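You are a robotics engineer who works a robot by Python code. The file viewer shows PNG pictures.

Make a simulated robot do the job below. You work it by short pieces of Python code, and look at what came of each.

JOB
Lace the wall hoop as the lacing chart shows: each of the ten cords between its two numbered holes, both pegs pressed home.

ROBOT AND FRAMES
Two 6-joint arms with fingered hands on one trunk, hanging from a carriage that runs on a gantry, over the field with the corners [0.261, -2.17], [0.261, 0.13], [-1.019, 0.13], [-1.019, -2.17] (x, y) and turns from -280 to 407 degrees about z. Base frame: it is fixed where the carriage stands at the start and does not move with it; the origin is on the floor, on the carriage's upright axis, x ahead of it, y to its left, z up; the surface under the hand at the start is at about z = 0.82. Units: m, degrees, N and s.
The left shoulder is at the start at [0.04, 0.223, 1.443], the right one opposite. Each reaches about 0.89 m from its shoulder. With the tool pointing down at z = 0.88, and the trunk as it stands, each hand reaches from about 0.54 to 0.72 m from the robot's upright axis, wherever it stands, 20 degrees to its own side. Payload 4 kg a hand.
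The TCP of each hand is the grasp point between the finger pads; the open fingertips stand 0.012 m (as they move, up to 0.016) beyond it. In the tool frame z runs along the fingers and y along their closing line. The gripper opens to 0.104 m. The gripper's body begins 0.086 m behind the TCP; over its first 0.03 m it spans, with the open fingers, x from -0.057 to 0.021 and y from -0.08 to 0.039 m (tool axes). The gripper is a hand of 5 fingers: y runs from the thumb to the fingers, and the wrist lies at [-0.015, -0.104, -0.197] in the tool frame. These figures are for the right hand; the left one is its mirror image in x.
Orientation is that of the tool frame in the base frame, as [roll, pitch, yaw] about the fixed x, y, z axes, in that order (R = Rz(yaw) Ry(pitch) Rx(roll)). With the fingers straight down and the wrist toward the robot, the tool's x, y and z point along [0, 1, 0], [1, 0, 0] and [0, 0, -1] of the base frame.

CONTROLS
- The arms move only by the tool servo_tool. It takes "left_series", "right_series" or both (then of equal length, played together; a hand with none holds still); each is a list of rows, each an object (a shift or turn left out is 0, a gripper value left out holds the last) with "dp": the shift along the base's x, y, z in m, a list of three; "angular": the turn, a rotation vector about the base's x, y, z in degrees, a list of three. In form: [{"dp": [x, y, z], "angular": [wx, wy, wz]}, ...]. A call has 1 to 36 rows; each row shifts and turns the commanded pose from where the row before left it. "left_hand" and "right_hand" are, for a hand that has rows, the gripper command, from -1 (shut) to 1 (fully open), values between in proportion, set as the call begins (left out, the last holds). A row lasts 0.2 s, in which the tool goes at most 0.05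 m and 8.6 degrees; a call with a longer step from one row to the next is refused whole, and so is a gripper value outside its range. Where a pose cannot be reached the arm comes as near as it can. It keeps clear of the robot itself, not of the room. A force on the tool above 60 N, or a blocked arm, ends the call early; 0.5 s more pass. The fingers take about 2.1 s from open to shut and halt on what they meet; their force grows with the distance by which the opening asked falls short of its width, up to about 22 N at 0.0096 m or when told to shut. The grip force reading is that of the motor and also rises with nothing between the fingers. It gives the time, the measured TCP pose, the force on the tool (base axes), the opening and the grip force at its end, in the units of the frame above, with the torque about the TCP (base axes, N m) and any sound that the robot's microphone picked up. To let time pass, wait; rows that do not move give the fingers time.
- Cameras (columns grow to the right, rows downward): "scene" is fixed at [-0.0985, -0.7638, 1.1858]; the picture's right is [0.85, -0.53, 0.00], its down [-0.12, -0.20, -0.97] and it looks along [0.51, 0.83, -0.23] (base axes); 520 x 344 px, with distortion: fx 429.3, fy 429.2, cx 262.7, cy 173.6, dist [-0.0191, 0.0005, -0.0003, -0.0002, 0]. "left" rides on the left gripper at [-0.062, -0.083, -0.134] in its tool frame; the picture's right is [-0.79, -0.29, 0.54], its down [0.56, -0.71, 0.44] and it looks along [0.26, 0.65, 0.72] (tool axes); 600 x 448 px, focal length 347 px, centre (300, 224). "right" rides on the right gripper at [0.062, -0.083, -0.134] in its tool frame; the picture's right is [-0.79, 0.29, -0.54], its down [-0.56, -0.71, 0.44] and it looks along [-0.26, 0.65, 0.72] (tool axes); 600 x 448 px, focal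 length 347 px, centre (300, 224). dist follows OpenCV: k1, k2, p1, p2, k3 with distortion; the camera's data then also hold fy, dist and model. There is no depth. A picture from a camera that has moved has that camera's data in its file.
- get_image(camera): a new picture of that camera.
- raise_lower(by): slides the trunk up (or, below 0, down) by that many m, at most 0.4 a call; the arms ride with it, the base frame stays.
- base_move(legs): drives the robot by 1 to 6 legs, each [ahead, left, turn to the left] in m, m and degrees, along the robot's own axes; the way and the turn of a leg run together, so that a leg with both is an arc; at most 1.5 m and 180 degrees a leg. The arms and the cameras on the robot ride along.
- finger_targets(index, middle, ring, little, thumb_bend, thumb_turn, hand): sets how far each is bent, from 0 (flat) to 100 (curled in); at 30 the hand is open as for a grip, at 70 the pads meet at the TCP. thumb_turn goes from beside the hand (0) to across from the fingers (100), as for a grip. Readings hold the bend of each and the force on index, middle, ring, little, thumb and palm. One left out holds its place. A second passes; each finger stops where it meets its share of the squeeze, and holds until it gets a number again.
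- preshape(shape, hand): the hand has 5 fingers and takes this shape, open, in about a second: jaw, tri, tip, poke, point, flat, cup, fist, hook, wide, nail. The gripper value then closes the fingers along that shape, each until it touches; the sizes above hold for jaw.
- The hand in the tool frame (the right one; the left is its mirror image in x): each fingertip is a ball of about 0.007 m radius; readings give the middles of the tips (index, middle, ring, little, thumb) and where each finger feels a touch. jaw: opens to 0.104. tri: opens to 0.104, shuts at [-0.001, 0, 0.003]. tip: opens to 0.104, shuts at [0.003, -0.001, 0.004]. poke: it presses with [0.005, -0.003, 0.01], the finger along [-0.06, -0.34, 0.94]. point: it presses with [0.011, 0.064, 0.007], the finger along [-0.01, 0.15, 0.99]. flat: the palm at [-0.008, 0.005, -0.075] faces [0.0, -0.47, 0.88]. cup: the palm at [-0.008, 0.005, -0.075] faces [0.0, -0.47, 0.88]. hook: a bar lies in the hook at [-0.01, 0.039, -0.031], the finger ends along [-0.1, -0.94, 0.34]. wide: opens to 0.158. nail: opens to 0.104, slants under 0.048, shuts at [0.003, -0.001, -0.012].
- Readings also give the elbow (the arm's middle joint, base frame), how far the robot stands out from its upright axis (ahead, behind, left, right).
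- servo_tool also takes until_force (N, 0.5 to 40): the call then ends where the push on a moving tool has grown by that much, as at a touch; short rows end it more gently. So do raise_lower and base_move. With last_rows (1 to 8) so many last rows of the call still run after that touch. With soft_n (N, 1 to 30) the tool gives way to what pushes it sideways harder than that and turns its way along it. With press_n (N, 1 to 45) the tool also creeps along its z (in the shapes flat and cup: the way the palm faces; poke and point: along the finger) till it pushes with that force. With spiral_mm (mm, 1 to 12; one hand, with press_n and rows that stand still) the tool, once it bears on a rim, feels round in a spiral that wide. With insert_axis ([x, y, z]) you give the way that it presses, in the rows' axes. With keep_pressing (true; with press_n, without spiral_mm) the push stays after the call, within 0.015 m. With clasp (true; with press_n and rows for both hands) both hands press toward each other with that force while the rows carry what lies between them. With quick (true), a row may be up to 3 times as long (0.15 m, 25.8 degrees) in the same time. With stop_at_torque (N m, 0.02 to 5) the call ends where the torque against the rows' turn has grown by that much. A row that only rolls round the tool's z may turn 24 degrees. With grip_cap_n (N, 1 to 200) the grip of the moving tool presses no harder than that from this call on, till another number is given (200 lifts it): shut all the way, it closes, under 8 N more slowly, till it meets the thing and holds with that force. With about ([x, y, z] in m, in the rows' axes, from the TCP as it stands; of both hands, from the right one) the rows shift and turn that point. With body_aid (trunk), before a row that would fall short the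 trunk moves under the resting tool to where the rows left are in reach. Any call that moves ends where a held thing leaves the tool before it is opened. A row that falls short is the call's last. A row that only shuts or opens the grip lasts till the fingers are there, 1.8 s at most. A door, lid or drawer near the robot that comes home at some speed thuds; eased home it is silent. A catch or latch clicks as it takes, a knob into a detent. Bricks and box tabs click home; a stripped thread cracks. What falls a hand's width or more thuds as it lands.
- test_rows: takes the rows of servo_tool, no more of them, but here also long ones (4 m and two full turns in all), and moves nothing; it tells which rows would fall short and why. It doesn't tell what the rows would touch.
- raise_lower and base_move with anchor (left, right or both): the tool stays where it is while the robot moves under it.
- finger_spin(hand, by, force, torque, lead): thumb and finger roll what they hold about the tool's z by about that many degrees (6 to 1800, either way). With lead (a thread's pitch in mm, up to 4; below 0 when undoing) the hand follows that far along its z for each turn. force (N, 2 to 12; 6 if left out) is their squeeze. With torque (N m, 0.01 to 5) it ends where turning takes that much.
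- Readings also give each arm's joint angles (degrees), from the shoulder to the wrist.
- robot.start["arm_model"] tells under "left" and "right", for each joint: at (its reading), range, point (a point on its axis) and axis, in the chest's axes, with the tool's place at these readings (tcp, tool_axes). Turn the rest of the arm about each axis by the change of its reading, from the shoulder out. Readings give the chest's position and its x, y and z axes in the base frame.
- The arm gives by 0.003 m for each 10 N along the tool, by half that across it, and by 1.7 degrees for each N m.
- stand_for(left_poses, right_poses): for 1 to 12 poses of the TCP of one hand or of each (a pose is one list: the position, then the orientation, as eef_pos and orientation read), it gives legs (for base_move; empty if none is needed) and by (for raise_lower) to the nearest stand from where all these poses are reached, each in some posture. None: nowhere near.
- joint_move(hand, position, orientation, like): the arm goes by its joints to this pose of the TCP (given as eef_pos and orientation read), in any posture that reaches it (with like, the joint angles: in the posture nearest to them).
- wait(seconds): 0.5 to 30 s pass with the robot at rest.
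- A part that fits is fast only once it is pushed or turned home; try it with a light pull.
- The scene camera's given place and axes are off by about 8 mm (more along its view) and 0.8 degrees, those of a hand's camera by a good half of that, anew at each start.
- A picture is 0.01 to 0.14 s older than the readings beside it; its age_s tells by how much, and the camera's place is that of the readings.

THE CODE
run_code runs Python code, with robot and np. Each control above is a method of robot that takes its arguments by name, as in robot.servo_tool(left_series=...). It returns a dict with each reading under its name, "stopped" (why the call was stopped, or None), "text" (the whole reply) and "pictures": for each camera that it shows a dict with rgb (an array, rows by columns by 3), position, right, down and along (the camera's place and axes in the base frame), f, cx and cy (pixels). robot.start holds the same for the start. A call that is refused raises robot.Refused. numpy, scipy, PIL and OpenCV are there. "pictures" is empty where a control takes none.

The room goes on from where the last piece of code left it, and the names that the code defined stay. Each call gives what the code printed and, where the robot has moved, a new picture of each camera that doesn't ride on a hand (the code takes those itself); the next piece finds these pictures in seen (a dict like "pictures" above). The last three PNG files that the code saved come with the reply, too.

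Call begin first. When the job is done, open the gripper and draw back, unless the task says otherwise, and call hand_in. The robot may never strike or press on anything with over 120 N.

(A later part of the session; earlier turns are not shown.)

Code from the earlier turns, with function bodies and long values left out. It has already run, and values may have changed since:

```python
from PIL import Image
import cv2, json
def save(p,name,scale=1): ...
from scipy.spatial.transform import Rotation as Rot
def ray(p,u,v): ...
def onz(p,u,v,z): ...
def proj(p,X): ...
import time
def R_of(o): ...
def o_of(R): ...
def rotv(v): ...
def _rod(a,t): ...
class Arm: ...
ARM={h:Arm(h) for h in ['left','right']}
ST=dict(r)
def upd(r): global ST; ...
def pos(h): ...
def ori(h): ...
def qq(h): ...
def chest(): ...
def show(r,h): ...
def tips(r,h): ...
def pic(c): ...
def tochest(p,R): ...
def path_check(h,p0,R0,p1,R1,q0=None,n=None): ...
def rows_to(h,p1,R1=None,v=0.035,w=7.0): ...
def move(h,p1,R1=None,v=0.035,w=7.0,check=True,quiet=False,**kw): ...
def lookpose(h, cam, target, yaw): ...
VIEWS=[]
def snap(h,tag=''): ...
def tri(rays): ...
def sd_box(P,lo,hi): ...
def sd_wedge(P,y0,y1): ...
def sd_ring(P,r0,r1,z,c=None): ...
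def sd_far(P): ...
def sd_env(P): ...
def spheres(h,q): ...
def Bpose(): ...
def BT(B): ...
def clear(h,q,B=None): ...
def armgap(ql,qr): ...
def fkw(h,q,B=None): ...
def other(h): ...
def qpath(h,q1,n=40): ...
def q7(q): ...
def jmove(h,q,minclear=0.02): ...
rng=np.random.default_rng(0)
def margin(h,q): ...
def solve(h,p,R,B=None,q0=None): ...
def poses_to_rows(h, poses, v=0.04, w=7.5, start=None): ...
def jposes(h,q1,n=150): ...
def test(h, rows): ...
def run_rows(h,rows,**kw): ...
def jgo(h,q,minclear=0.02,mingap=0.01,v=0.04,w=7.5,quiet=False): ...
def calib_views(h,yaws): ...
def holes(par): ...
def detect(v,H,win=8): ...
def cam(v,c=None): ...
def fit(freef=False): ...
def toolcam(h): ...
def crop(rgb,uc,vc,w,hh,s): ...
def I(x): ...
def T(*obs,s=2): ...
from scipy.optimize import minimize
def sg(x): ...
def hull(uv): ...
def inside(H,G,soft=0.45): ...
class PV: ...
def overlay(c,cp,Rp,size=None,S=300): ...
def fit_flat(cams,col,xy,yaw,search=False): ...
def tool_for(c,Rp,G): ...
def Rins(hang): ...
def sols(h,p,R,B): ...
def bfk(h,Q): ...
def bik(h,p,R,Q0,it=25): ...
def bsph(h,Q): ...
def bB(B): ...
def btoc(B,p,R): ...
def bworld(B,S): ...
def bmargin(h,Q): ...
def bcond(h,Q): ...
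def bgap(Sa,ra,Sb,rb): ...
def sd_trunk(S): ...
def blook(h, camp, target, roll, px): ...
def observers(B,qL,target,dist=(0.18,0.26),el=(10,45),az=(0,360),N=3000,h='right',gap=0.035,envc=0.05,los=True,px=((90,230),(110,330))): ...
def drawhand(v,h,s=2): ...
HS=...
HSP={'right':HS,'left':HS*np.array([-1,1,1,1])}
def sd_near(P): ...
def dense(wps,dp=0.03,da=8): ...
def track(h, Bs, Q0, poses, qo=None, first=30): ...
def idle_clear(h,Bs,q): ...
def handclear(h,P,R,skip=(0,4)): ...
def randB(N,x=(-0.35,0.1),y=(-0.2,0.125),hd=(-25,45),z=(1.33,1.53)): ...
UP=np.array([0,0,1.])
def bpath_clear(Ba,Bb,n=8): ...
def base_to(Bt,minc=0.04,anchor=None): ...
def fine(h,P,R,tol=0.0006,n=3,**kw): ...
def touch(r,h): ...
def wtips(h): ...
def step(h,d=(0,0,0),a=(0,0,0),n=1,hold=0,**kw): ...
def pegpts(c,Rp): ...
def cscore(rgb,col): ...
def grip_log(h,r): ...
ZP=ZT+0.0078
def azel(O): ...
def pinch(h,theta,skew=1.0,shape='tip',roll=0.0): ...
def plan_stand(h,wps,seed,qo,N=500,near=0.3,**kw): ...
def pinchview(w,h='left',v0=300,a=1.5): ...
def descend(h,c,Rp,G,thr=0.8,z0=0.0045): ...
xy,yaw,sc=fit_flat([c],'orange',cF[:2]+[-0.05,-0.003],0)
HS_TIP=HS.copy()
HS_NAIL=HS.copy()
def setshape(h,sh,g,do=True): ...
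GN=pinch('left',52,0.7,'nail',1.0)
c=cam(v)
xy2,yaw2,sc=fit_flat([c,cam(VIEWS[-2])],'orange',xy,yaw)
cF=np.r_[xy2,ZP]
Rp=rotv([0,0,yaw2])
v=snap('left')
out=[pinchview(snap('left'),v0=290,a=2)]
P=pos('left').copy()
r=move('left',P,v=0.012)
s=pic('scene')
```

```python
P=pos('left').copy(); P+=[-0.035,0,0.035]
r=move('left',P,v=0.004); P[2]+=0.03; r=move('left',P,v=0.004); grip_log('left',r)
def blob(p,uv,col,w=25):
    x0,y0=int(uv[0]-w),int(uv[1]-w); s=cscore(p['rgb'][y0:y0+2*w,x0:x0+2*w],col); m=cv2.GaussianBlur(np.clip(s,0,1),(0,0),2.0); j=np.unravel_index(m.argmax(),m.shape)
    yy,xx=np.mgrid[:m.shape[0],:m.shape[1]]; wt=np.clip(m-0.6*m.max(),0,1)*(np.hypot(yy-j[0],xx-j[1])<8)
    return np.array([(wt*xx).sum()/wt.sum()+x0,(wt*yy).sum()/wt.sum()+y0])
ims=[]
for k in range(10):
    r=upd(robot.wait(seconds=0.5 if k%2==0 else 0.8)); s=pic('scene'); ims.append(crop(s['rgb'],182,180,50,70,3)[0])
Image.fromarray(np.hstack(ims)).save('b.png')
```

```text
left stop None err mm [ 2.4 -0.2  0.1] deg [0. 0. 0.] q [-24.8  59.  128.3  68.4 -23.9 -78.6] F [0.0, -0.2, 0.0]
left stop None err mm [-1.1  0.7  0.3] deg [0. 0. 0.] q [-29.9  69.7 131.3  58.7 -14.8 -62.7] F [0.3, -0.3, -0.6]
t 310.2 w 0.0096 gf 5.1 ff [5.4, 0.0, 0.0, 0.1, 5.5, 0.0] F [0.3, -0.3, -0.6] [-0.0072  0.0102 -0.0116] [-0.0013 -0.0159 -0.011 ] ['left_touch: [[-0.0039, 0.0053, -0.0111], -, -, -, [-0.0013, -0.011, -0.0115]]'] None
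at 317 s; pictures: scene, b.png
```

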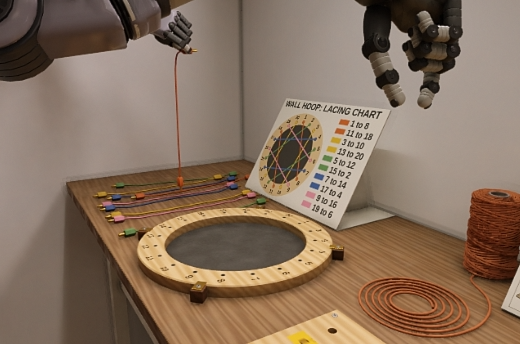

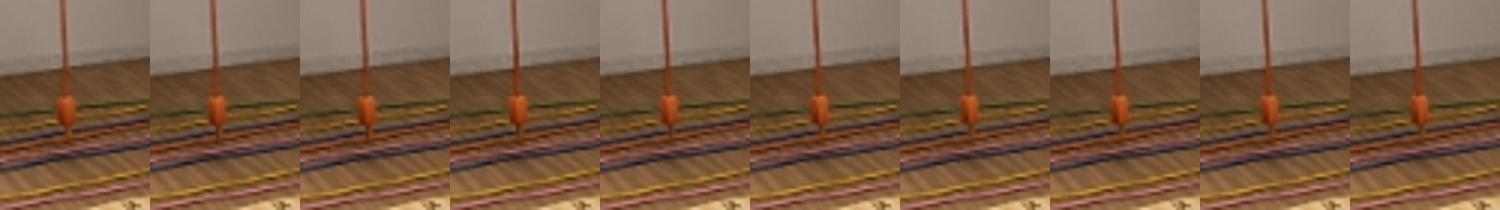

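```python
def Rpeg(yaw,pitch): return rotv([0,0,yaw])@rotv([0,pitch,0])
GL=GN; GR=pinch('right',65,1.0,'tip',0)
Bc=np.array([-0.18,0.0,0,1.53])
print('now',qq('left'))
for sx,sy in ((0.30,0.0),(0.30,0.06),(0.25,0.03),(0.35,0.03)):
    print('station',sx,sy)
    for yaw,pit in ((0,0),(-30,0),(0,30),(30,30),(30,50),(-30,30),(0,50)):
        P,R=tool_for([sx,sy,1.28],Rpeg(yaw,pit),GL); q,e=solve('left',P,R,Bc,[10,30,110,50,-60,-50.])
        print('  L',yaw,pit,q.round(),round(e,4),bcond('left',q[None])[0].round(3))
    for hang in (-70,-95,-120):
        P,R=tool_for([sx-0.03,sy,0.93],Rins(hang),GR); q,e=solve('right',P,R,Bc,[10,10,80,30,-60,0.])
        print('  R',hang,q.round(),round(e,4),bcond('right',q[None])[0].round(3))
```

```text
now [-29.9  69.6 131.3  58.7 -14.8 -62.8]
station 0.3 0.0
  L 0 0 [  20.  -23.  138.  -34.  -99. -134.] 0.453 0.076
  L -30 0 [  15.  -23.  125.   33. -109. -109.] 0.0489 0.081
  L 0 30 [  24.  -23.  119.  -12. -115.  -88.] 0.2243 0.089
  L 30 30 [ -28.  -23.  140. -164.   59.   29.] 0.4345 0.047
  L 30 50 [  27.  -23.  115.  -24. -113.  -55.] 0.2375 0.1
  L -30 30 [  30.  -23.  110.   21. -115.  -91.] 0.1044 0.096
  L 0 50 [  32.  -23.  107.    4. -115.  -65.] 0.1351 0.103
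  R -70 [  1. -23.  80.   4. -52.  -5.] 0.0019 0.128
  R -95 [ -5. -23.  79. -22. -38.  27.] 0.079 0.086
  R -120 [ -8. -23.  72. -61. -33.  79.] 0.1188 0.062
station 0.3 0.06
  L 0 0 [   8.  -23.  135.    6.  -96. -110.] 0.1463 0.074
  L -30 0 [  14.  -10.  128.   51. -104.  -99.] 0.0 0.083
  L 0 30 [  23.  -23.  122.    5. -115.  -80.] 0.0804 0.081
  L 30 30 [  22.  -23.  126.  -36. -101.  -79.] 0.2832 0.092
  L 30 50 [  26.  -23.  117.   -8. -115.  -49.] 0.1036 0.091
  L -30 30 [  30.  -17.  115.   39. -115.  -82.] 0.0931 0.094
  L 0 50 [  32.  -23.  111.   19. -115.  -58.] 0.0916 0.096
  R -70 [  2. -23.  74.  -4. -48.  -3.] 0.0875 0.114
  R -95 [ -4. -23.  74. -33. -34.  34.] 0.1555 0.071
  R -120 [ -6. -23.  65. -74. -33.  90.] 0.1764 0.062
station 0.25 0.03
  L 0 0 [  28.  -23.  144.  -62.  -96. -153.] 0.5932 0.067
  L -30 0 [   8.  -23.  136.   38. -113. -106.] 0.0228 0.062
  L 0 30 [  22.  -23.  131.  -20. -115.  -98.] 0.2737 0.075
  L 30 30 [   2.  -23.  138. -164.  102.  106.] 0.1075 0.052
  L 30 50 [  25.  -23.  126.  -32. -115.  -66.] 0.2769 0.085
  L -30 30 [  25.  -23.  124.   24. -115.  -89.] 0.1451 0.076
  L 0 50 [  28.  -23.  120.    1. -115.  -70.] 0.1825 0.085
  R -70 [ -7. -23.  86.  -1. -51.  -9.] 0.0796 0.125
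  R -95 [-14. -23.  86. -25. -36.  22.] 0.1523 0.08
  R -120 [-16. -23.  77. -69. -29.  80.] 0.175 0.054
station 0.35 0.03
  L 0 0 [  13.  -23.  124.    4.  -89. -107.] 0.1558 0.094
  L -30 0 [  21.  -16.  116.   45. -101. -103.] 0.0 0.102
  L 0 30 [  29.  -23.  110.    5. -110.  -77.] 0.0819 0.102
  L 30 30 [ 25. -23. 114. -30. -95. -69.] 0.2484 0.11
  L 30 50 [  32.  -23.  105.   -6. -109.  -45.] 0.0994 0.112
  L -30 30 [  36.  -20.  101.   33. -115.  -86.] 0.0453 0.114
  L 0 50 [  38.  -23.   97.   17. -115.  -58.] 0.0332 0.117
  R -70 [ 11. -23.  66.   1. -47.  -0.] 0.0084 0.116
  R -95 [  5. -23.  66. -28. -35.  37.] 0.0809 0.074
  R -120 [  3. -23.  58. -66. -35.  90.] 0.1152 0.064
at 317 s; pictures: none, as the robot has not moved
```

```python
def btool(c,Rp,G):
    R=Rp@G[1].T; return c-R@G[0],R
def bRpeg(yaw,pit): return Rot.from_euler('yz',np.c_[pit,yaw],degrees=True).as_matrix()
def qual(h,Q,E):
    S,r=bsph(h,Q); s=np.minimum.reduce([bmargin(h,Q)/20,bcond(h,Q)/0.06,(Q[:,1]+14)/15,((sd_trunk(S)-r)[:,2:].min(1)+0.03)/0.06]); s[E>4e-4]=-9; return s
N=4000
sx=rng.uniform(0.35,0.62,N); sy=rng.uniform(-0.15,0.15,N); sz=rng.uniform(-0.27,-0.12,N); yaw=rng.uniform(-100,10,N); pit=rng.uniform(-25,45,N); hg=rng.uniform(-100,0,N)
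cL=np.c_[sx,sy,sz]; RL=bRpeg(yaw,pit); QL,EL=bik('left',*btool(cL,RL,GL),np.tile([15,20,110,50,-80,-80.],(N,1)))
cN=cL-0.028*np.c_[np.cos(np.radians(yaw)),np.sin(np.radians(yaw)),0*yaw]-[0,0,0.34]
RR=bRpeg(hg,np.full(N,90.)); QR,ER=bik('right',*btool(cN,RR,GR),np.tile([10,10,80,30,-60,0.],(N,1)))
sL,sR=qual('left',QL,EL),qual('right',QR,ER); sc=np.minimum(sL,sR)
for i in np.argsort(-sc)[:14]: print(cL[i].round(3),yaw[i].round(),pit[i].round(),hg[i].round(),sL[i].round(2),sR[i].round(2),QL[i].round(),QR[i].round())
```

```text
[ 0.598 -0.05  -0.169] -66.0 -11.0 -39.0 0.21 0.14 [  51.  -11.   74.   74. -108. -124.] [ 38. -12.  49.  26. -72. -28.]
[ 0.592 -0.068 -0.216] -73.0 -10.0 -47.0 0.1 0.26 [  54.  -13.   61.   72. -110. -135.] [ 36. -10.  45.  27. -62. -26.]
[ 0.529 -0.054 -0.184] -64.0 -19.0 -9.0 0.08 0.1 [  35.  -13.   97.   77. -107. -121.] [ 39. -13.  45.  29. -87. -53.]
[ 0.607 -0.031 -0.126] -60.0 -18.0 -29.0 0.42 0.05 [  50.   -8.   82.   79. -101. -120.] [ 45. -13.  44.  28. -79. -34.]
[ 0.52  -0.044 -0.2  ] -64.0 -24.0 -10.0 0.25 0.04 [  30.  -10.   99.   82. -103. -126.] [ 37. -13.  45.  28. -84. -53.]
[ 0.554 -0.018 -0.248] -58.0 -22.0 -34.0 0.52 0.01 [  30.   -6.   92.   79.  -98. -131.] [ 37. -14.  35.  28. -61. -39.]
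[ 0.561 -0.034 -0.237] -50.0 -11.0 -40.0 0.01 0.07 [  31.  -14.   97.   62. -100. -119.] [ 32. -13.  47.  26. -64. -32.]
[ 0.606 -0.012 -0.13 ] -47.0 -13.0 -20.0 0.31 -0.0 [  44.   -9.   95.   67.  -98. -109.] [ 54. -14.  27.  30. -76. -44.]
[ 0.506 -0.075 -0.219] -71.0 -23.0 -57.0 -0.06 0.01 [  31.  -15.   94.   79. -109. -129.] [ 12. -14.  79.  17. -68. -15.]
[ 0.573 -0.017 -0.221] -56.0 -23.0 -44.0 0.54 -0.08 [  33.   -6.   91.   80.  -96. -130.] [ 32. -15.  48.  22. -62. -25.]
[ 0.562 -0.056 -0.247] -75.0 -14.0 -68.0 0.16 -0.08 [  45.  -11.   70.   75. -112. -136.] [ 21. -15.  60.  12. -51.  -4.]
[ 0.614 -0.007 -0.151] -73.0 -12.0 -40.0 0.13 -0.11 [  60.   -5.   61.   82. -112. -130.] [ 44. -16.  40.  24. -67. -25.]
[ 0.589 -0.118 -0.179] -86.0 -14.0 -61.0 -0.12 0.42 [  76.  -16.   21.   74. -109. -155.] [ 26.  -8.  67.  22. -67. -10.]
[ 0.605 -0.031 -0.229] -65.0 -5.0 -65.0 0.27 -0.13 [  50.  -10.   68.   68. -108. -128.] [ 30. -16.  47.  13. -49.  -5.]
at 317 s; pictures: none, as the robot has not moved
```

```python
t0=time.time()
for q1,q4,q6 in ((40,50,-75),(20,80,-60),(0,90,-50),(50,80,-100),(30,100,-100)):
    res=[]
    for q2 in (-12,-16,-19,-22):
        q=np.array([q1,q2,q4,28,q6,-30.]); ok,txt=test('right',poses_to_rows('right',jposes('right',q,40),0.1,20)); res.append((q2,ok,'' if ok else txt[txt.find('('):][:60]))
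    print(q1,q4,res)
print(time.time()-t0)
```

```text
40 50 [(-12, True, ''), (-16, True, ''), (-19, True, ''), (-22, False, "(row 6: the arm would meet the robot's body; short by 0.02 m")]
20 80 [(-12, True, ''), (-16, False, "(row 5: the arm would meet the robot's body; short by 0.058 "), (-19, False, "(row 5: the arm would meet the robot's body; short by 0.059 "), (-22, False, "(row 5: the arm would meet the robot's body; short by 0.067 ")]
0 90 [(-12, False, "(row 5: the arm would meet the robot's body; short by 0.004 "), (-16, False, "(row 5: the arm would meet the robot's body; short by 0.053 "), (-19, False, "(row 5: the arm would meet the robot's body; short by 0.064 "), (-22, False, "(row 5: the arm would meet the robot's body; short by 0.083 ")]
50 80 [(-12, True, ''), (-16, True, ''), (-19, True, ''), (-22, True, '')]
30 100 [(-12, True, ''), (-16, True, ''), (-19, False, "(row 5: the arm would meet the robot's body; short by 0.046 "), (-22, False, "(row 5: the arm would meet the robot's body; short by 0.061 ")]
3.4934167861938477
at 317 s; pictures: scene
```

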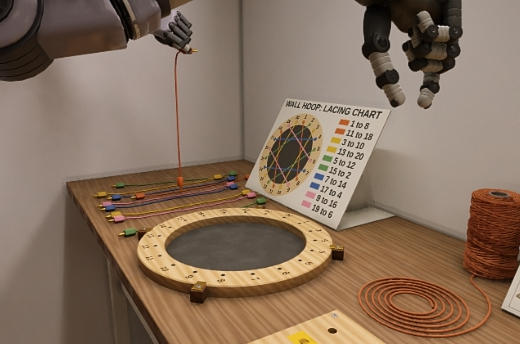

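```python
def q2marg(Q): return Q[:,1]-np.maximum(-23,-10-0.24*np.maximum(Q[:,0],0))
def pegpose(h,G): 
    R=ori(h); return pos(h)+R@G[0],R@G[1]
def dangle(p,R,G):
    c=p+R@G[0]; a=(R@G[1])[:,0]; return c-0.028*np.r_[a[:2],0]-[0,0,0.34]
QLH,e=ARM['left'].ik(*tool_for([0.58,-0.04,-0.21],Rpeg(-62,-16),GL),[43,-9,80,76,-104,-126.]); print(QLH,e)
ps=jposes('left',QLH,12)
for p,R in ps:
    d=dangle(p,R,GL); Rp=R@GL[1]; print(p.round(3),'N',d.round(3),sd_env(d-[0,0,0.025]).round(3),'pin',Rp[:,0].round(2),'up',Rp[:,2].round(2))
```

```text
[  40.7923   -9.6268   83.5996   75.0092 -103.1774 -126.8874] 1.0761316449438507e-06
[0.375 0.339 1.205] N [0.335 0.344 0.869] 0.024 pin [ 0.99 -0.14  0.01] up [-0.02 -0.05  1.  ]
[0.396 0.352 1.191] N [0.357 0.355 0.855] 0.01 pin [ 1.  -0.1  0. ] up [-0.01 -0.08  1.  ]
[0.414 0.35  1.176] N [0.375 0.352 0.841] -0.004 pin [ 1.   -0.09 -0.02] up [ 0.01 -0.08  1.  ]
[0.43  0.332 1.163] N [0.39  0.336 0.828] -0.017 pin [ 0.99 -0.12 -0.04] up [ 0.04 -0.07  1.  ]
[0.443 0.298 1.155] N [0.404 0.305 0.82 ] -0.025 pin [ 0.98 -0.19 -0.06] up [ 0.06 -0.05  1.  ]
[0.453 0.25  1.155] N [0.415 0.261 0.82 ] -0.025 pin [ 0.95 -0.3  -0.07] up [ 0.07 -0.02  1.  ]
[0.46  0.191 1.165] N [0.424 0.207 0.831] -0.014 pin [ 0.9  -0.43 -0.05] up [0.06 0.02 1.  ]
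[0.459 0.124 1.188] N [0.427 0.147 0.853] 0.008 pin [ 0.81 -0.58  0.  ] up [0.04 0.07 1.  ]
[0.45  0.054 1.223] N [0.423 0.083 0.887] 0.02 pin [ 0.68 -0.73  0.08] up [0.01 0.12 0.99]
[ 0.431 -0.015  1.268] N [0.41  0.019 0.93 ] 0.063 pin [ 0.5  -0.85  0.18] up [-0.03  0.19  0.98]
[ 0.399 -0.078  1.319] N [ 0.387 -0.041  0.98 ] 0.119 pin [ 0.26 -0.92  0.28] up [-0.08  0.27  0.96]
at 317 s; pictures: none, as the robot has not moved
```

```python
def cplan(h,wps,q0=None,start=None,B=None,qo=None):
    ps=dense([(pos(h),ori(h)) if start is None else start]+list(wps),0.01,2.5)
    B=Bpose() if B is None else B; q=qq(h) if q0 is None else np.array(q0); Q=[]; emax=0
    for p,R in ps:
        q,e=solve(h,p,R,B,q); Q.append(q); emax=max(emax,e)
    Q=np.array(Q); S,r=bsph(h,Q); d=sd_env(bworld(B,S))-r; So,ro=bsph(other(h),(qq(other(h)) if qo is None else np.array(qo))[None])
    info=dict(e=round(emax,4),jump=np.abs(np.diff(Q,axis=0)).max().round(1),mg=bmargin(h,Q).min().round(1),cd=bcond(h,Q).min().round(3),q2=q2marg(Q).min().round(1),arm=d[:,:11].min().round(3),hand=d[:,11:].min().round(3),gap=bgap(S,r,So,ro).min().round(3))
    return ps,Q,{k:float(v) for k,v in info.items()}
def cgo(h,wps,v=0.03,w=6.0,hand=0.015,gap=0.01,quiet=False,**kw):
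    ps,Q,info=cplan(h,wps)
    if info['e']>0.001 or info['jump']>15 or info['arm']<0.025 or info['hand']<hand or info['gap']<gap: raise RuntimeError(f'cgo {info} {Q[-1]}')
    rows=poses_to_rows(h,ps[1:],v,w); ok,txt=test(h,rows)
    if not ok: raise RuntimeError(txt)
    r=run_rows(h,rows,**kw); dq=np.abs(qq(h)-Q[-1]).max()
    if not quiet or dq>4: print(h,'cgo',r['stopped'],'err',((pos(h)-ps[-1][0])*1000).round(1),'q',qq(h),'dq',dq.round(1))
    if r['stopped']: raise RuntimeError('stopped')
    return r
wps=[tool_for([0.41,0.28,1.245],Rpeg(-15,0),GL),tool_for([0.42,0.15,1.29],Rpeg(-45,-5),GL),fkw('left',QLH)]
ps,Q,info=cplan('left',wps); print(info)
r=cgo('left',wps,v=0.01,w=2.5); grip_log('left',r)
base_to([-0.27,0.0,0,1.51]); grip_log('left',ST)
```

```text
{'e': 0.0, 'jump': 6.6, 'mg': 11.8, 'cd': 0.025, 'q2': 10.2, 'arm': 0.027, 'hand': 0.252, 'gap': 0.279}
left cgo None err [-0.6 -1.1 -1. ] q [  40.9   -9.9   83.4   74.8 -103.3 -127. ] dq 0.3
t 327.4 w 0.0105 gf 5.8 ff [5.2, 0.0, 0.0, 0.1, 5.2, 0.0] F [-0.3, 0.2, -1.5] [-0.0072  0.0102 -0.0116] [-0.0005 -0.0155 -0.0122] ['left_touch: [[-0.0053, 0.0052, -0.0128], -, -, -, [-0.0015, -0.0107, -0.0118]]'] None
base [-0.268  0.    -0.132  1.509] clear 0.205
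t 331.6 w 0.0104 gf 5.4 ff [5.0, 0.0, 0.0, 0.0, 5.0, 0.0] F [0.2, 0.1, -0.8] [-0.0072  0.0102 -0.0116] [ 0.0007 -0.0156 -0.0146] ['left_touch: [[-0.0046, 0.0052, -0.0117], -, -, -, [-0.0009, -0.0106, -0.0124]]'] None
at 332 s; pictures: scene
```

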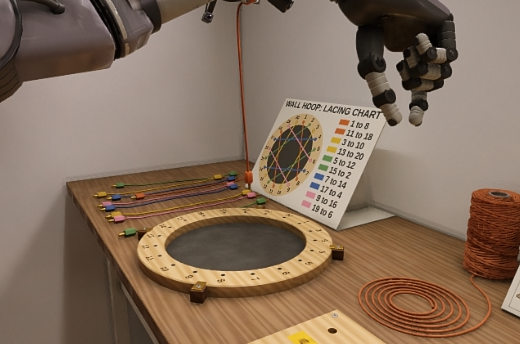

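```python
def fit_free(cams,col,c0,R0,occ=False,rad=0.04,prior=None,rolls=(0,20,40),st0=3,sig_ang=None):
    pv=[PV(c,col,c0,rad,occ) for c in cams]
    def pose(x): return c0+x[:3]/1000,rotv(R0[:,1]*x[3]*2+R0[:,2]*x[4]*2)@R0@rotv([x[5]*6,0,0])
    def f(x,soft):
        c,R=pose(x); s=-sum(p.score(c,R,soft) for p in pv)
        if sig_ang: s+=0.05*((x[3]*2)**2+(x[4]*2)**2)/sig_ang**2
        if prior: s+=prior(c,R)
        return s
    best=None
    for ro in rolls:
        x=np.array([0,0,0,0,0,ro/6.]) if best is None else np.r_[best.x[:5],best.x[5]+(ro)/6.]
        for soft,st in (((1.3,st0),) if best is None else ())+((0.45,0.8),):
            o=minimize(f,x,args=(soft,),method='Nelder-Mead',options=dict(initial_simplex=np.vstack([x,x+np.eye(6)*st]),xatol=0.04,fatol=2e-3,maxfev=450)); x=o.x
        if best is None or o.fun<best.fun: best=o
    return (*pose(best.x),-best.fun/len(pv))
step('right',hold=3,right_hand=-0.2)
cN=dangle(pos('left'),ori('left'),GL); print(cN)
HG=-42
P1,R1=tool_for(cN+[-0.02,-0.09,0.03],Rins(HG-25),GR); q,e=solve('right',P1,R1,None,[30,0,60,26,-66,-20.]); print(q,e,qpath('right',q)[1:])
jgo('right',q); upd(robot.wait(seconds=1)); va=snap('right')
P,R=tool_for(cN,Rins(HG),GR); P2=P-0.055*R[:,2]+0.012*Rins(HG)[:,2]
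cgo('right',[(P2,R)]); upd(robot.wait(seconds=1)); vb=snap('right')
im=[]
for v in (va,vb):
    x=v['rgb'].copy(); cv2.circle(x,I(proj(cam(v),cN)),25,(0,255,0),1); im.append(x)
Image.fromarray(np.hstack(im)).resize((1800,672)).save('a.png')
```

```text
[ 0.2988 -0.0186  0.9608]
[ 16.5768  -7.8477  80.9916  18.5267 -69.1267  -3.2345] 1.7045997596491381e-06 (array([0.2215, 0.1285]), np.float64(0.15346906389875054))
right jgo None q [ 16.8  -7.8  80.5  18.7 -68.9  -3.2] dq 0.5 t 339.7
right cgo None err [ 0.2 -1.3  2. ] q [ 37.3 -10.5  53.   26.2 -73.4 -25.2] dq 0.4
at 343 s; pictures: scene, a.png
```

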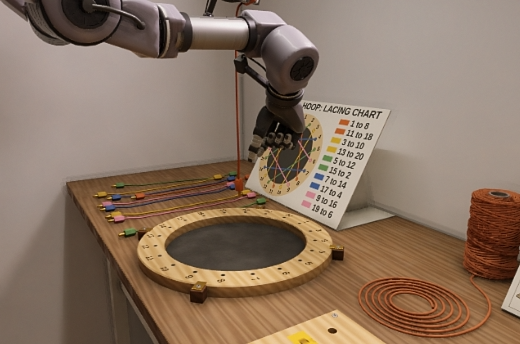

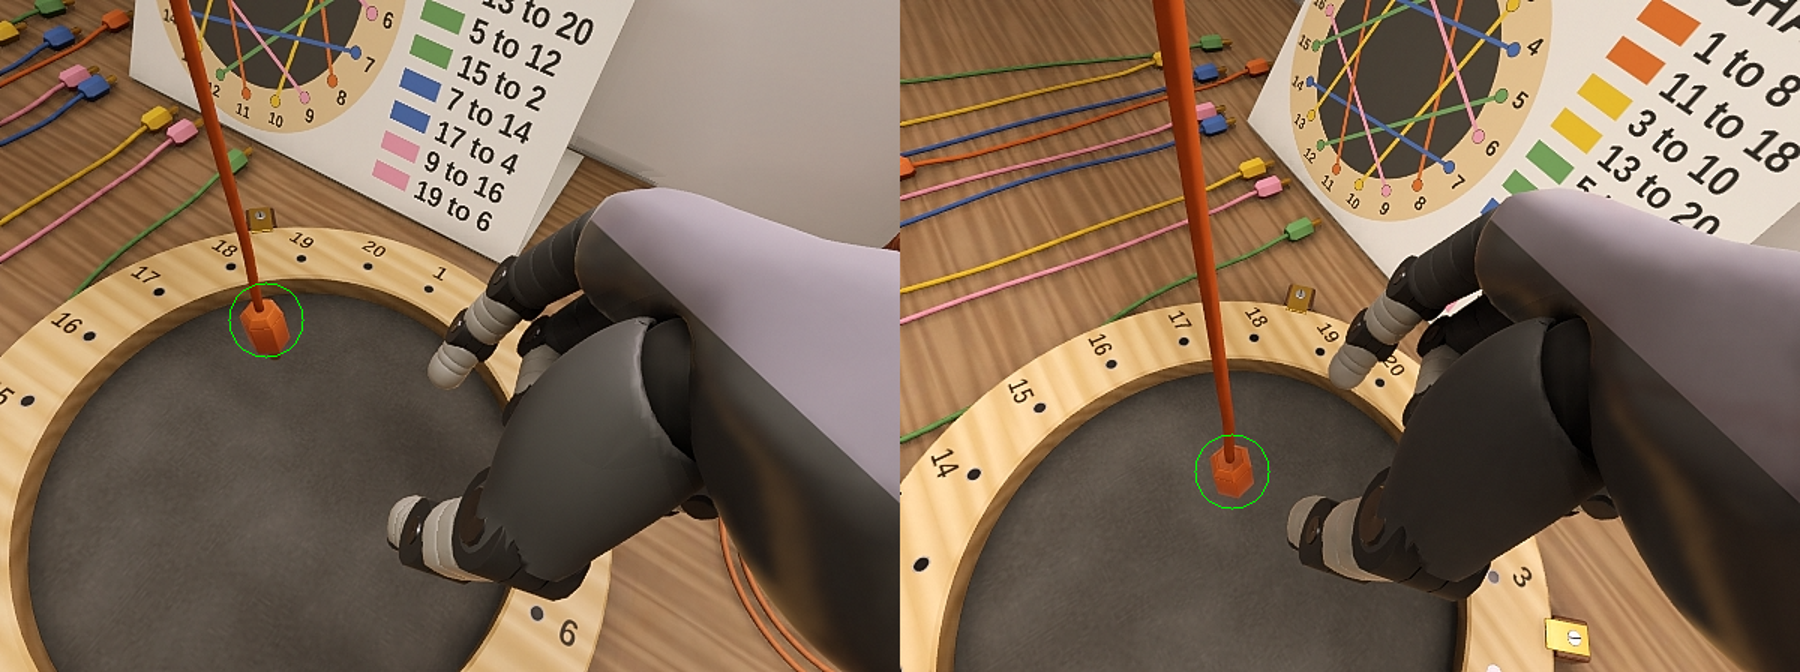

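```python
t0=time.time(); cs=[cam(va),cam(vb)]
c_,R_,sc=fit_free(cs,'orange',cN,Rins(HG),sig_ang=1.0); print(c_,(c_-cN)*1000,R_[:,0],sc,time.time()-t0)
def hexroll(Rp,u):
    # angle (deg, -30..30) from direction u to the nearest flat's normal, about the peg axis
    a=np.degrees(np.arctan2(u@Rp[:,2],u@Rp[:,1])); return -((a-30+30)%60-30)
print('flat is off the pinch line by',hexroll(R_,Rins(HG)[:,1]))
out=[overlay(c,c_,R_,S=400) for c in cs]
cN=c_
P,R=tool_for(cN,Rins(HG),GR)
cgo('right',[(P-0.02*R[:,2],R),(P,R)],v=0.01); print(fine('right',P,R,n=1)); upd(robot.wait(seconds=0.5)); vc=snap('right')
out.append(overlay(cam(vc),c_,R_,S=400))
Image.fromarray(np.hstack(out)).save('a.png'); s=pic('scene'); Image.fromarray(crop(s['rgb'],245,175,100,80,6)[0]).save('b.png')
```

```text
[ 0.3004 -0.0152  0.9536] [ 1.5558  3.3441 -7.1796] [ 0.0084 -0.0039 -1.    ] 4.954024230901801 5.109637260437012
flat is off the pinch line by 9.503728373245764
right cgo None err [-1.   0.8 -0.6] q [ 35.4 -12.7  44.5  25.7 -63.5 -28.9] dq 0.2
[ 1.  -0.5  0.3]
at 346 s; pictures: scene, a.png, b.png
```

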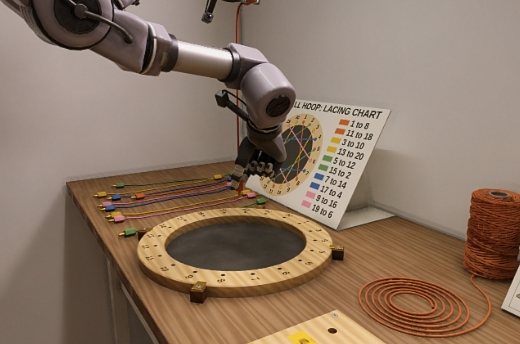

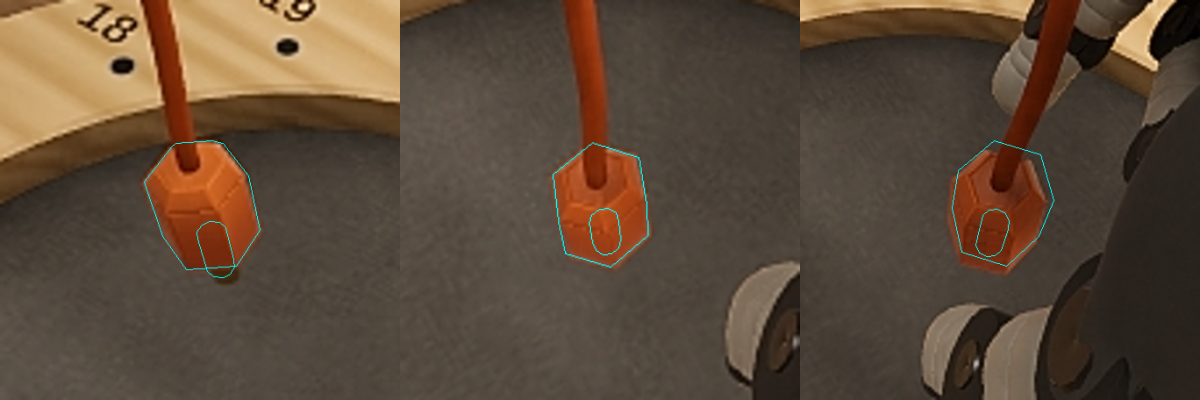

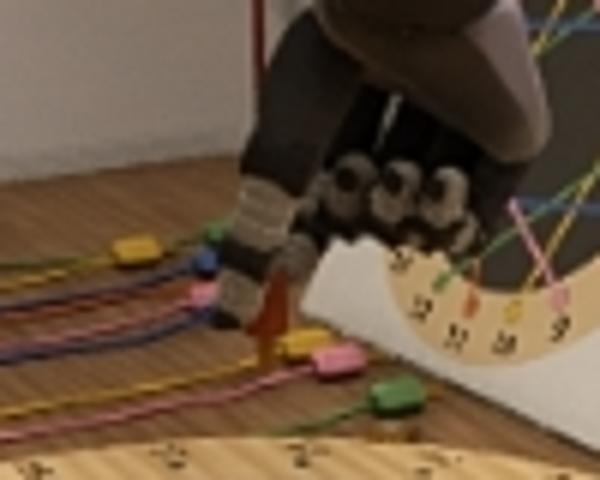

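```python
cs=[cam(va),cam(vb),cam(vc)]
c_,R_,sc=fit_free(cs,'orange',cN,Rins(HG),sig_ang=1.0,rolls=(0,20,40)); print(c_,(c_-cN)*1000,R_[:,0],sc,hexroll(R_,Rins(HG)[:,1]))
out=[overlay(c,c_,R_,S=300) for c in cs]
cN=c_; P,R=tool_for(cN,Rins(HG),GR); print('move',(P-pos('right'))*1000)
step('right',P-pos('right'),hold=3,right_hand=-0.5); out.append(cv2.resize(pinchview(snap('right'),'right'),(300,300)))
r=step('right',hold=3,right_hand=-1,grip_cap_n=4); grip_log('right',r); out.append(cv2.resize(pinchview(snap('right'),'right'),(300,300)))
r=step('right',hold=5); grip_log('right',r); out.append(cv2.resize(pinchview(snap('right'),'right'),(300,300)))
Image.fromarray(np.hstack(out)).save('a.png'); s=pic('scene'); Image.fromarray(crop(s['rgb'],245,175,100,80,6)[0]).save('b.png')
```

```text
[ 0.3002 -0.0151  0.9526] [-0.1423  0.1813 -1.0409] [ 0.0067 -0.0053 -1.    ] 5.063621814785393 7.323002744798345
move [-0.9845  0.7901 -1.2535]
t 349.5 w 0.0127 gf 3.9 ff [3.3, 0.0, 0.0, 0.0, 3.4, 0.1] F [-0.04, 0.34, 0.07] [0.0066 0.0122 0.0048] [-0.0001 -0.0141  0.0025] ['right_touch: [[0.0054, 0.0071, 0.0046], -, -, -, [0.0009, -0.0083, 0.0029]]'] None
t 350.8 w 0.0127 gf 4.1 ff [3.3, 0.0, 0.1, 0.0, 3.3, 0.1] F [-0.07, -0.24, 0.16] [0.0066 0.0122 0.0048] [-0.0001 -0.0141  0.0025] ['right_touch: [[0.0056, 0.006, 0.0041], -, -, -, [0.0009, -0.0084, 0.0035]]'] None
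at 351 s; pictures: scene, a.png, b.png
```

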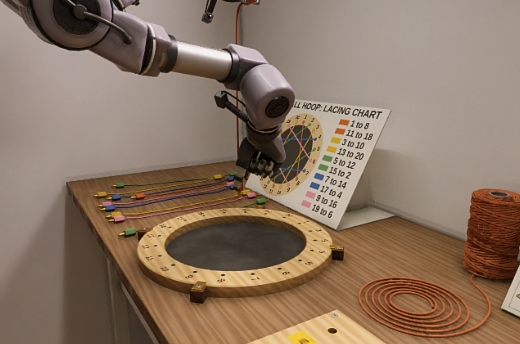

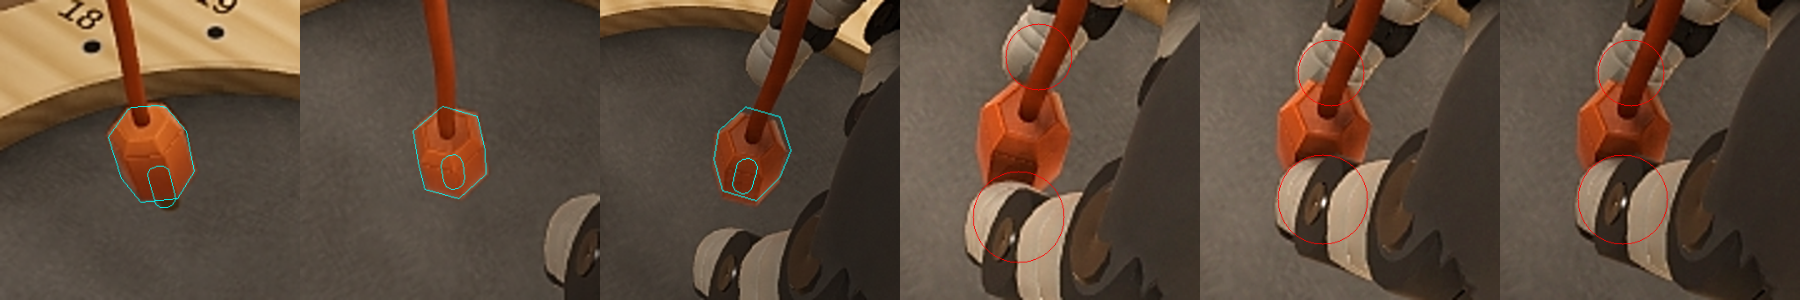

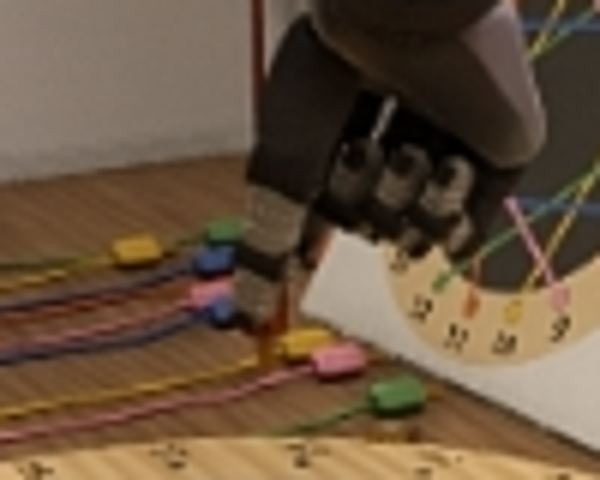

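```python
r=step('right',hold=4,right_hand=-1,grip_cap_n=12); grip_log('right',r)
B=Bpose(); c0,C0=chest()
def q_at(h,cc,Rp,G,seed):
    q,e=ARM[h].ik(*tool_for(cc,Rp,G),seed); return q,e
for cc in ([0.55,-0.06,-0.50],[0.52,-0.10,-0.50],[0.5,-0.12,-0.48]):
  for hg in (-45,-70,-100):
    q,e=q_at('right',cc,Rins(hg),GR,[20,0,70,20,-60,0.]); print(cc,hg,q.round(),round(e,4),q2marg(q[None]).round())
QRS,e=q_at('right',[0.52,-0.11,-0.49],Rins(-70),GR,[20,0,70,20,-60,0.])
tgt=c0+C0@np.array([0.52,-0.11,-0.50])
O=observers(B,QRS,tgt,dist=(0.16,0.22),el=(-12,25),los=False,N=14000,h='left',gap=0.03,px=((60,230),(100,350)))
print(len(O['Q']),np.histogram(O['az'],18,(0,360))[0])
sq=qual('left',O['Q'],np.zeros(len(O['Q'])))
for a0 in range(40,160,15):
    m=np.where((O['az']>=a0)&(O['az']<a0+15))[0]
    if len(m):
        i=m[np.argmax(np.minimum(sq[m],0.8)-0.002*np.abs(O['Q'][m]-QLH).sum(1)-3*O['d'][m])]; p,R=fkw('left',O['Q'][i]); print(a0,O['Q'][i].round(),sq[i].round(2),O['az'][i].round(),O['el'][i].round(),O['d'][i].round(3),O['px'][i].round(),'pin',(R@GL[1])[:,0].round(2),'up',(R@GL[1])[:,2].round(2),(p-tgt).round(3))
```

```text
t 351.9 w 0.0111 gf 11.9 ff [10.8, 0.0, 0.0, 0.0, 10.8, 0.0] F [-0.24, 0.11, -0.01] [0.0062 0.0122 0.0049] [-0.0016 -0.0117  0.0019] ['right_touch: [[0.0048, 0.0075, 0.0046], -, -, -, [-0.0003, -0.0069, 0.0028]]'] None
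[0.55, -0.06, -0.5] -45 [ 26. -10.  72.  24. -79. -21.] 0.0 [6.]
[0.55, -0.06, -0.5] -70 [ 16. -15.  82.   9. -69.   1.] 0.0 [-1.]
[0.55, -0.06, -0.5] -100 [  9. -23.  85. -19. -56.  33.] 0.0156 [-11.]
[0.52, -0.1, -0.5] -45 [ 20.  -6.  81.  28. -83. -21.] 0.0 [9.]
[0.52, -0.1, -0.5] -70 [ 11. -11.  91.  14. -73.   0.] 0.0 [2.]
[0.52, -0.1, -0.5] -100 [  4. -21.  94. -13. -60.  29.] 0.0 [-10.]
[0.5, -0.12, -0.48] -45 [ 16.  -4.  90.  30. -88. -19.] 0.0 [10.]
[0.5, -0.12, -0.48] -70 [  8.  -9.  99.  16. -77.   1.] 0.0 [3.]
[0.5, -0.12, -0.48] -100 [  1. -20. 102. -11. -65.  27.] 0.0 [-10.]
274 [  0   0   0   0  44 109 103  18   0   0   0   0   0   0   0   0   0   0]
70 [  42.   -6.   38.   84.  -94. -150.] 0.51 85.0 14.0 0.219 [488. 230.] pin [ 0.57 -0.8   0.21] up [0.21 0.39 0.9 ] [0.044 0.048 0.091]
85 [  26.   -3.   52.  103.  -71. -153.] 0.75 98.0 -2.0 0.207 [469. 120.] pin [ 0.89 -0.36  0.28] up [-0.    0.62  0.79] [0.073 0.085 0.055]
100 [  19.   -2.   66.  103.  -70. -153.] 0.79 101.0 2.0 0.22 [499. 131.] pin [ 0.85 -0.35  0.39] up [-0.12  0.6   0.79] [0.055 0.097 0.08 ]
115 [  18.   -2.   53.  122.  -62. -128.] 0.77 119.0 1.0 0.2 [536. 264.] pin [ 0.97 -0.22 -0.11] up [0.25 0.9  0.35] [0.047 0.093 0.044]
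130 [  11.   -4.   55.  130.  -46. -117.] 0.68 130.0 -2.0 0.203 [520. 221.] pin [ 0.88 -0.09 -0.46] up [0.13 0.99 0.06] [ 0.032  0.109 -0.016]
145 [  -1.   -7.   66.  145.  -57. -159.] 0.47 146.0 -6.0 0.214 [526. 284.] pin [0.98 0.2  0.03] up [-0.2   0.93  0.29] [-0.02   0.106  0.044]
at 352 s; pictures: scene
```

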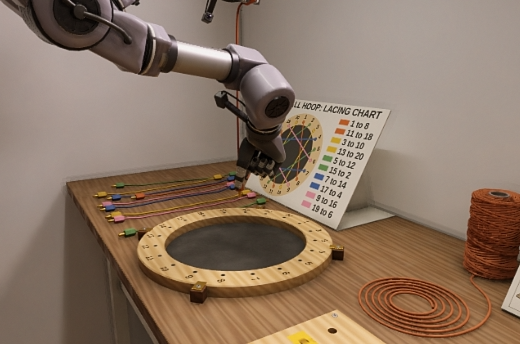

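```python
def best_obs(h,B,qo,tgt,az,el=(-5,15),dist=(0.17,0.21),qref=None,N=2500,**kw):
    O=observers(B,qo,tgt,dist=dist,el=el,az=az,los=False,N=N,h=h,gap=0.03,px=((70,220),(110,340)),**kw)
    sq=qual(h,O['Q'],np.zeros(len(O['Q']))); qref=qq(h) if qref is None else qref
    i=np.argmax(np.minimum(sq,0.7)-0.002*np.abs(O['Q']-qref).sum(1)-5*O['d']); print(h,O['Q'][i].round(),sq[i].round(2),O['az'][i].round(),O['el'][i].round(),O['d'][i].round(3),O['px'][i].round()); return O['Q'][i]
QR1,_=q_at('right',[0.52,-0.11,-0.49],Rins(-38),GR,[20,0,70,20,-60,0.]); QR2,_=q_at('right',[0.52,-0.11,-0.49],Rins(-66),GR,[20,0,70,20,-60,0.])
QL1=best_obs('left',B,QR1,tgt,(85,95),qref=[26,-3,52,103,-71,-140]); QL2=best_obs('left',B,QR2,tgt,(120,130),qref=QL1)
def back(h,G,q=None):
    p,R=(pos(h),ori(h)) if q is None else fkw(h,q); return p+R@G[0]-0.011*(R@G[1])[:,0]
def leash(h,q1,Gh,anchor):
    Q=qpath(h,q1,20)[0]; return max(np.linalg.norm(back(h,Gh,q)-anchor) for q in Q)
print(np.linalg.norm(back('left',GL)-back('right',GR)))
step('right',[0,0,0.03],n=3)
print(leash('right',QR1,GR,back('left',GL)),leash('left',QL1,GL,back('right',GR,QR1)),qpath('left',QL1)[1:])
```

```text
left [  31.   -4.   51.   98.  -81. -150.] 0.67 92.0 7.0 0.204 [530. 165.]
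left [  19.   -4.   51.  123.  -68. -144.] 0.68 120.0 -4.0 0.185 [519. 261.]
0.33468968193412624
0.3050671578665208 0.283480904512134 (array([0.202, 0.172]), np.float64(-0.003713440780846995))
at 353 s; pictures: scene
```

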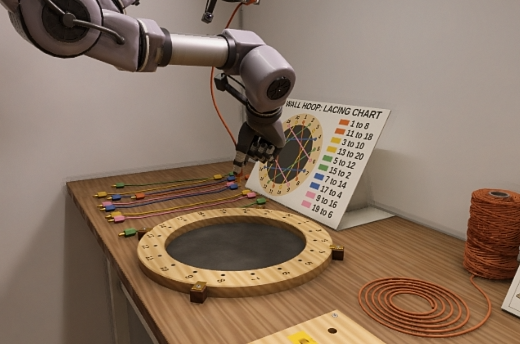

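```python
def rec(hold,obs):
    upd(robot.wait(seconds=0.5)); v=snap(obs); v['hp']=pos(hold); v['hR']=ori(hold); return v
def cam_in_tool(v):
    c=cam(v); R=v['hR']; return dict(c,position=R.T@(c['position']-v['hp']),right=R.T@c['right'],down=R.T@c['down'],along=R.T@c['along'])
jgo('right',QR1,v=0.02,w=5); print(qpath('left',QL1)[1:])
jgo('left',QL1,v=0.025,w=5); o1=rec('right','left'); own=snap('right')
jgo('right',QR2,v=0.02,w=5); jgo('left',QL2,v=0.02,w=5); o2=rec('right','left')
grip_log('left',ST); grip_log('right',ST)
Image.fromarray(np.hstack([o1['rgb'],o2['rgb']])).resize((1800,672)).save('a.png')
Image.fromarray(np.hstack([overlay(c,*GR,S=500) for c in (cam_in_tool(o1),cam_in_tool(o2),dict(toolcam('right'),rgb=own['rgb']))])).save('b.png')
```

```text
right jgo None q [ 22.6  -4.3  79.6  31.8 -88.  -26.2] dq 0.1 t 354.9
(array([0.202, 0.172]), np.float64(0.036211315807684843))
left jgo None q [  30.4   -4.    51.8   98.   -80.9 -150.3] dq 0.4 t 357.2
right jgo None q [ 11.9  -8.4  92.4  18.  -75.8  -2.3] dq 0.4 t 359.5
left jgo None q [  18.6   -3.9   51.3  123.3  -67.9 -143.7] dq 0.5 t 361.9
t 362.5 w 0.0101 gf 5.6 ff [5.1, 0.0, 0.0, 0.0, 5.2, 0.1] F [-0.2, -0.12, 0.04] [-0.0065  0.0097 -0.0117] [ 0.     -0.0151 -0.0128] ['left_touch: [[-0.0047, 0.0049, -0.0106], -, -, -, [-0.0016, -0.0096, -0.0117]]'] None
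t 362.5 w 0.0099 gf 11.3 ff [11.0, 0.0, 0.0, 0.1, 11.0, 0.0] F [0.35, -0.1, -0.19] [0.006  0.0117 0.0041] [ 0.0003 -0.0125  0.0031] ['right_touch: [[0.0057, 0.0065, 0.0035], -, -, -, [0.0009, -0.0076, 0.0027]]'] None
at 362 s; pictures: scene, a.png, b.png
```

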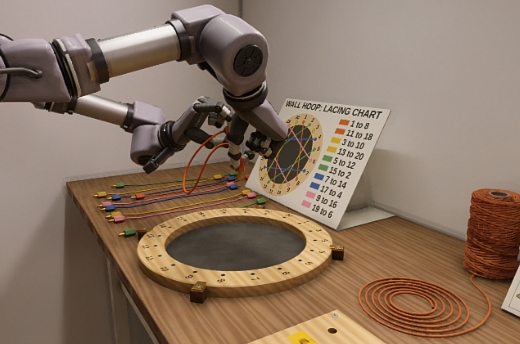

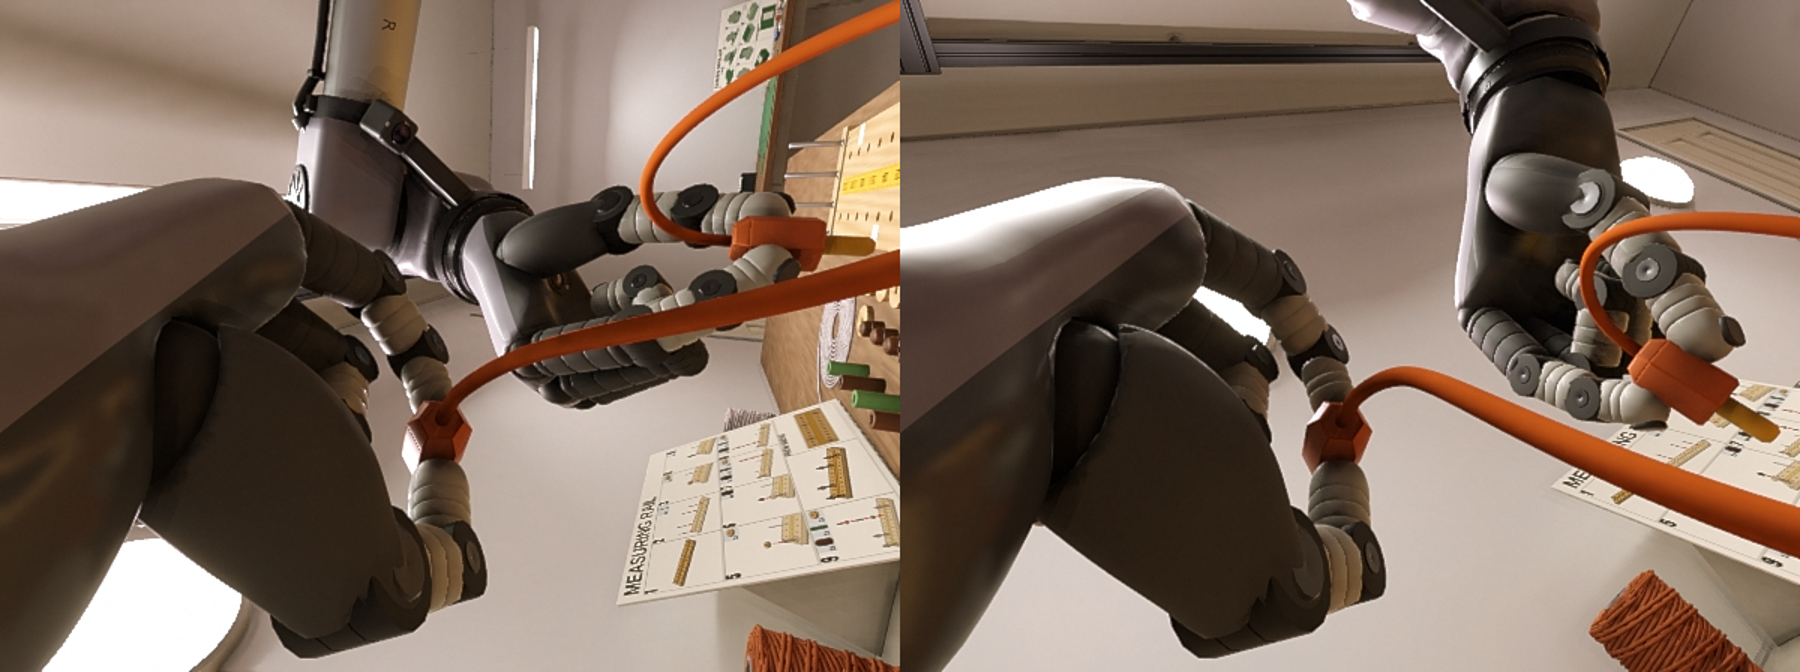

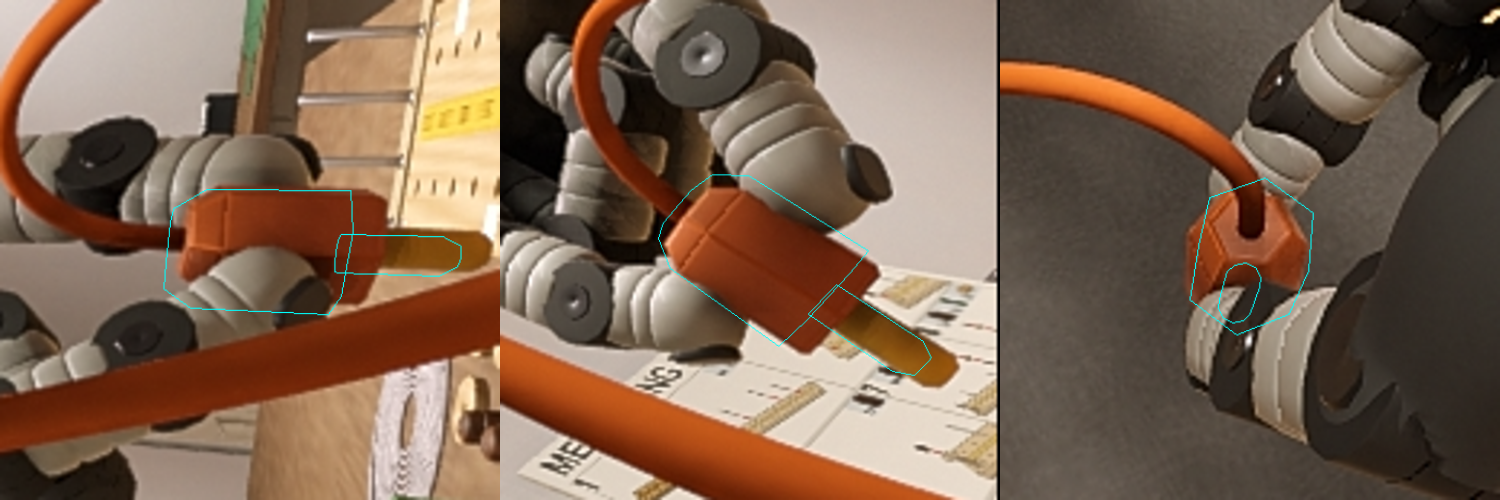

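```python
LH=0.024; RP=0.0029
def fit_hand(h,obs,own,col,G0,shift_sig=1.3,S=400,ownw=1.0):
    cams=[cam_in_tool(o) for o in obs]+[dict(toolcam(h),rgb=own['rgb'])]
    c0,R0=G0; pv=[PV(c,col,c0,0.04,True) for c in cams]; n=len(obs); cx0=[(c['cx'],c['cy']) for c in cams]
    def pose(x): return c0+x[:3]/1000,rotv(R0[:,1]*x[3]*2+R0[:,2]*x[4]*2)@R0@rotv([x[5]*6,0,0])
    def f(x,soft):
        c,R=pose(x); s=0
        for i,p in enumerate(pv):
            if i<n and len(x)>6: p.c['cx'],p.c['cy']=cx0[i][0]+x[6+2*i],cx0[i][1]+x[7+2*i]
            s-=p.score(c,R,soft)*(1 if i<n else ownw)
        return s+0.012*np.sum((x[6:]/shift_sig)**2)
    def nm(x,soft,st,mf): return minimize(f,x,args=(soft,),method='Nelder-Mead',options=dict(initial_simplex=np.vstack([x,x+np.eye(len(x))*st]),xatol=0.03,fatol=1e-3,maxfev=mf,adaptive=True))
    o=nm(np.array([0,0,0,0,0,5.]),1.2,2.5,300); o=nm(o.x,0.45,0.8,300); o=nm(np.r_[o.x,np.zeros(2*n)],0.45,0.6,900); f(o.x,0.45)
    c,R=pose(o.x); Rn=rotv(R0[:,1]*o.x[3]*2+R0[:,2]*o.x[4]*2)@R0
    print('in hand: d mm (pin,side,up)',(R0.T@(c-c0)*1000).round(1),'tilt',(o.x[3:5]*2).round(1),'roll',round(o.x[5]*6),'shifts',o.x[6:].round(1),'score',[round(p.score(c,R),1) for p in pv])
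    return (c,Rn),np.hstack([overlay(cc,c,R,S=S) for cc in cams])
t0=time.time(); GRm,im=fit_hand('right',[o1,o2],own,'orange',GR,S=500); print(time.time()-t0); Image.fromarray(im).save('b.png')
```

```text
in hand: d mm (pin,side,up) [ 2.   0.4 -0.5] tilt [-3.4 -1.6] roll 21 shifts [ 2.  -2.6  0.9  0.3] score [np.float64(0.7), np.float64(1.7), np.float64(1.7)]
20.370616674423218
at 362 s; pictures: b.png
```

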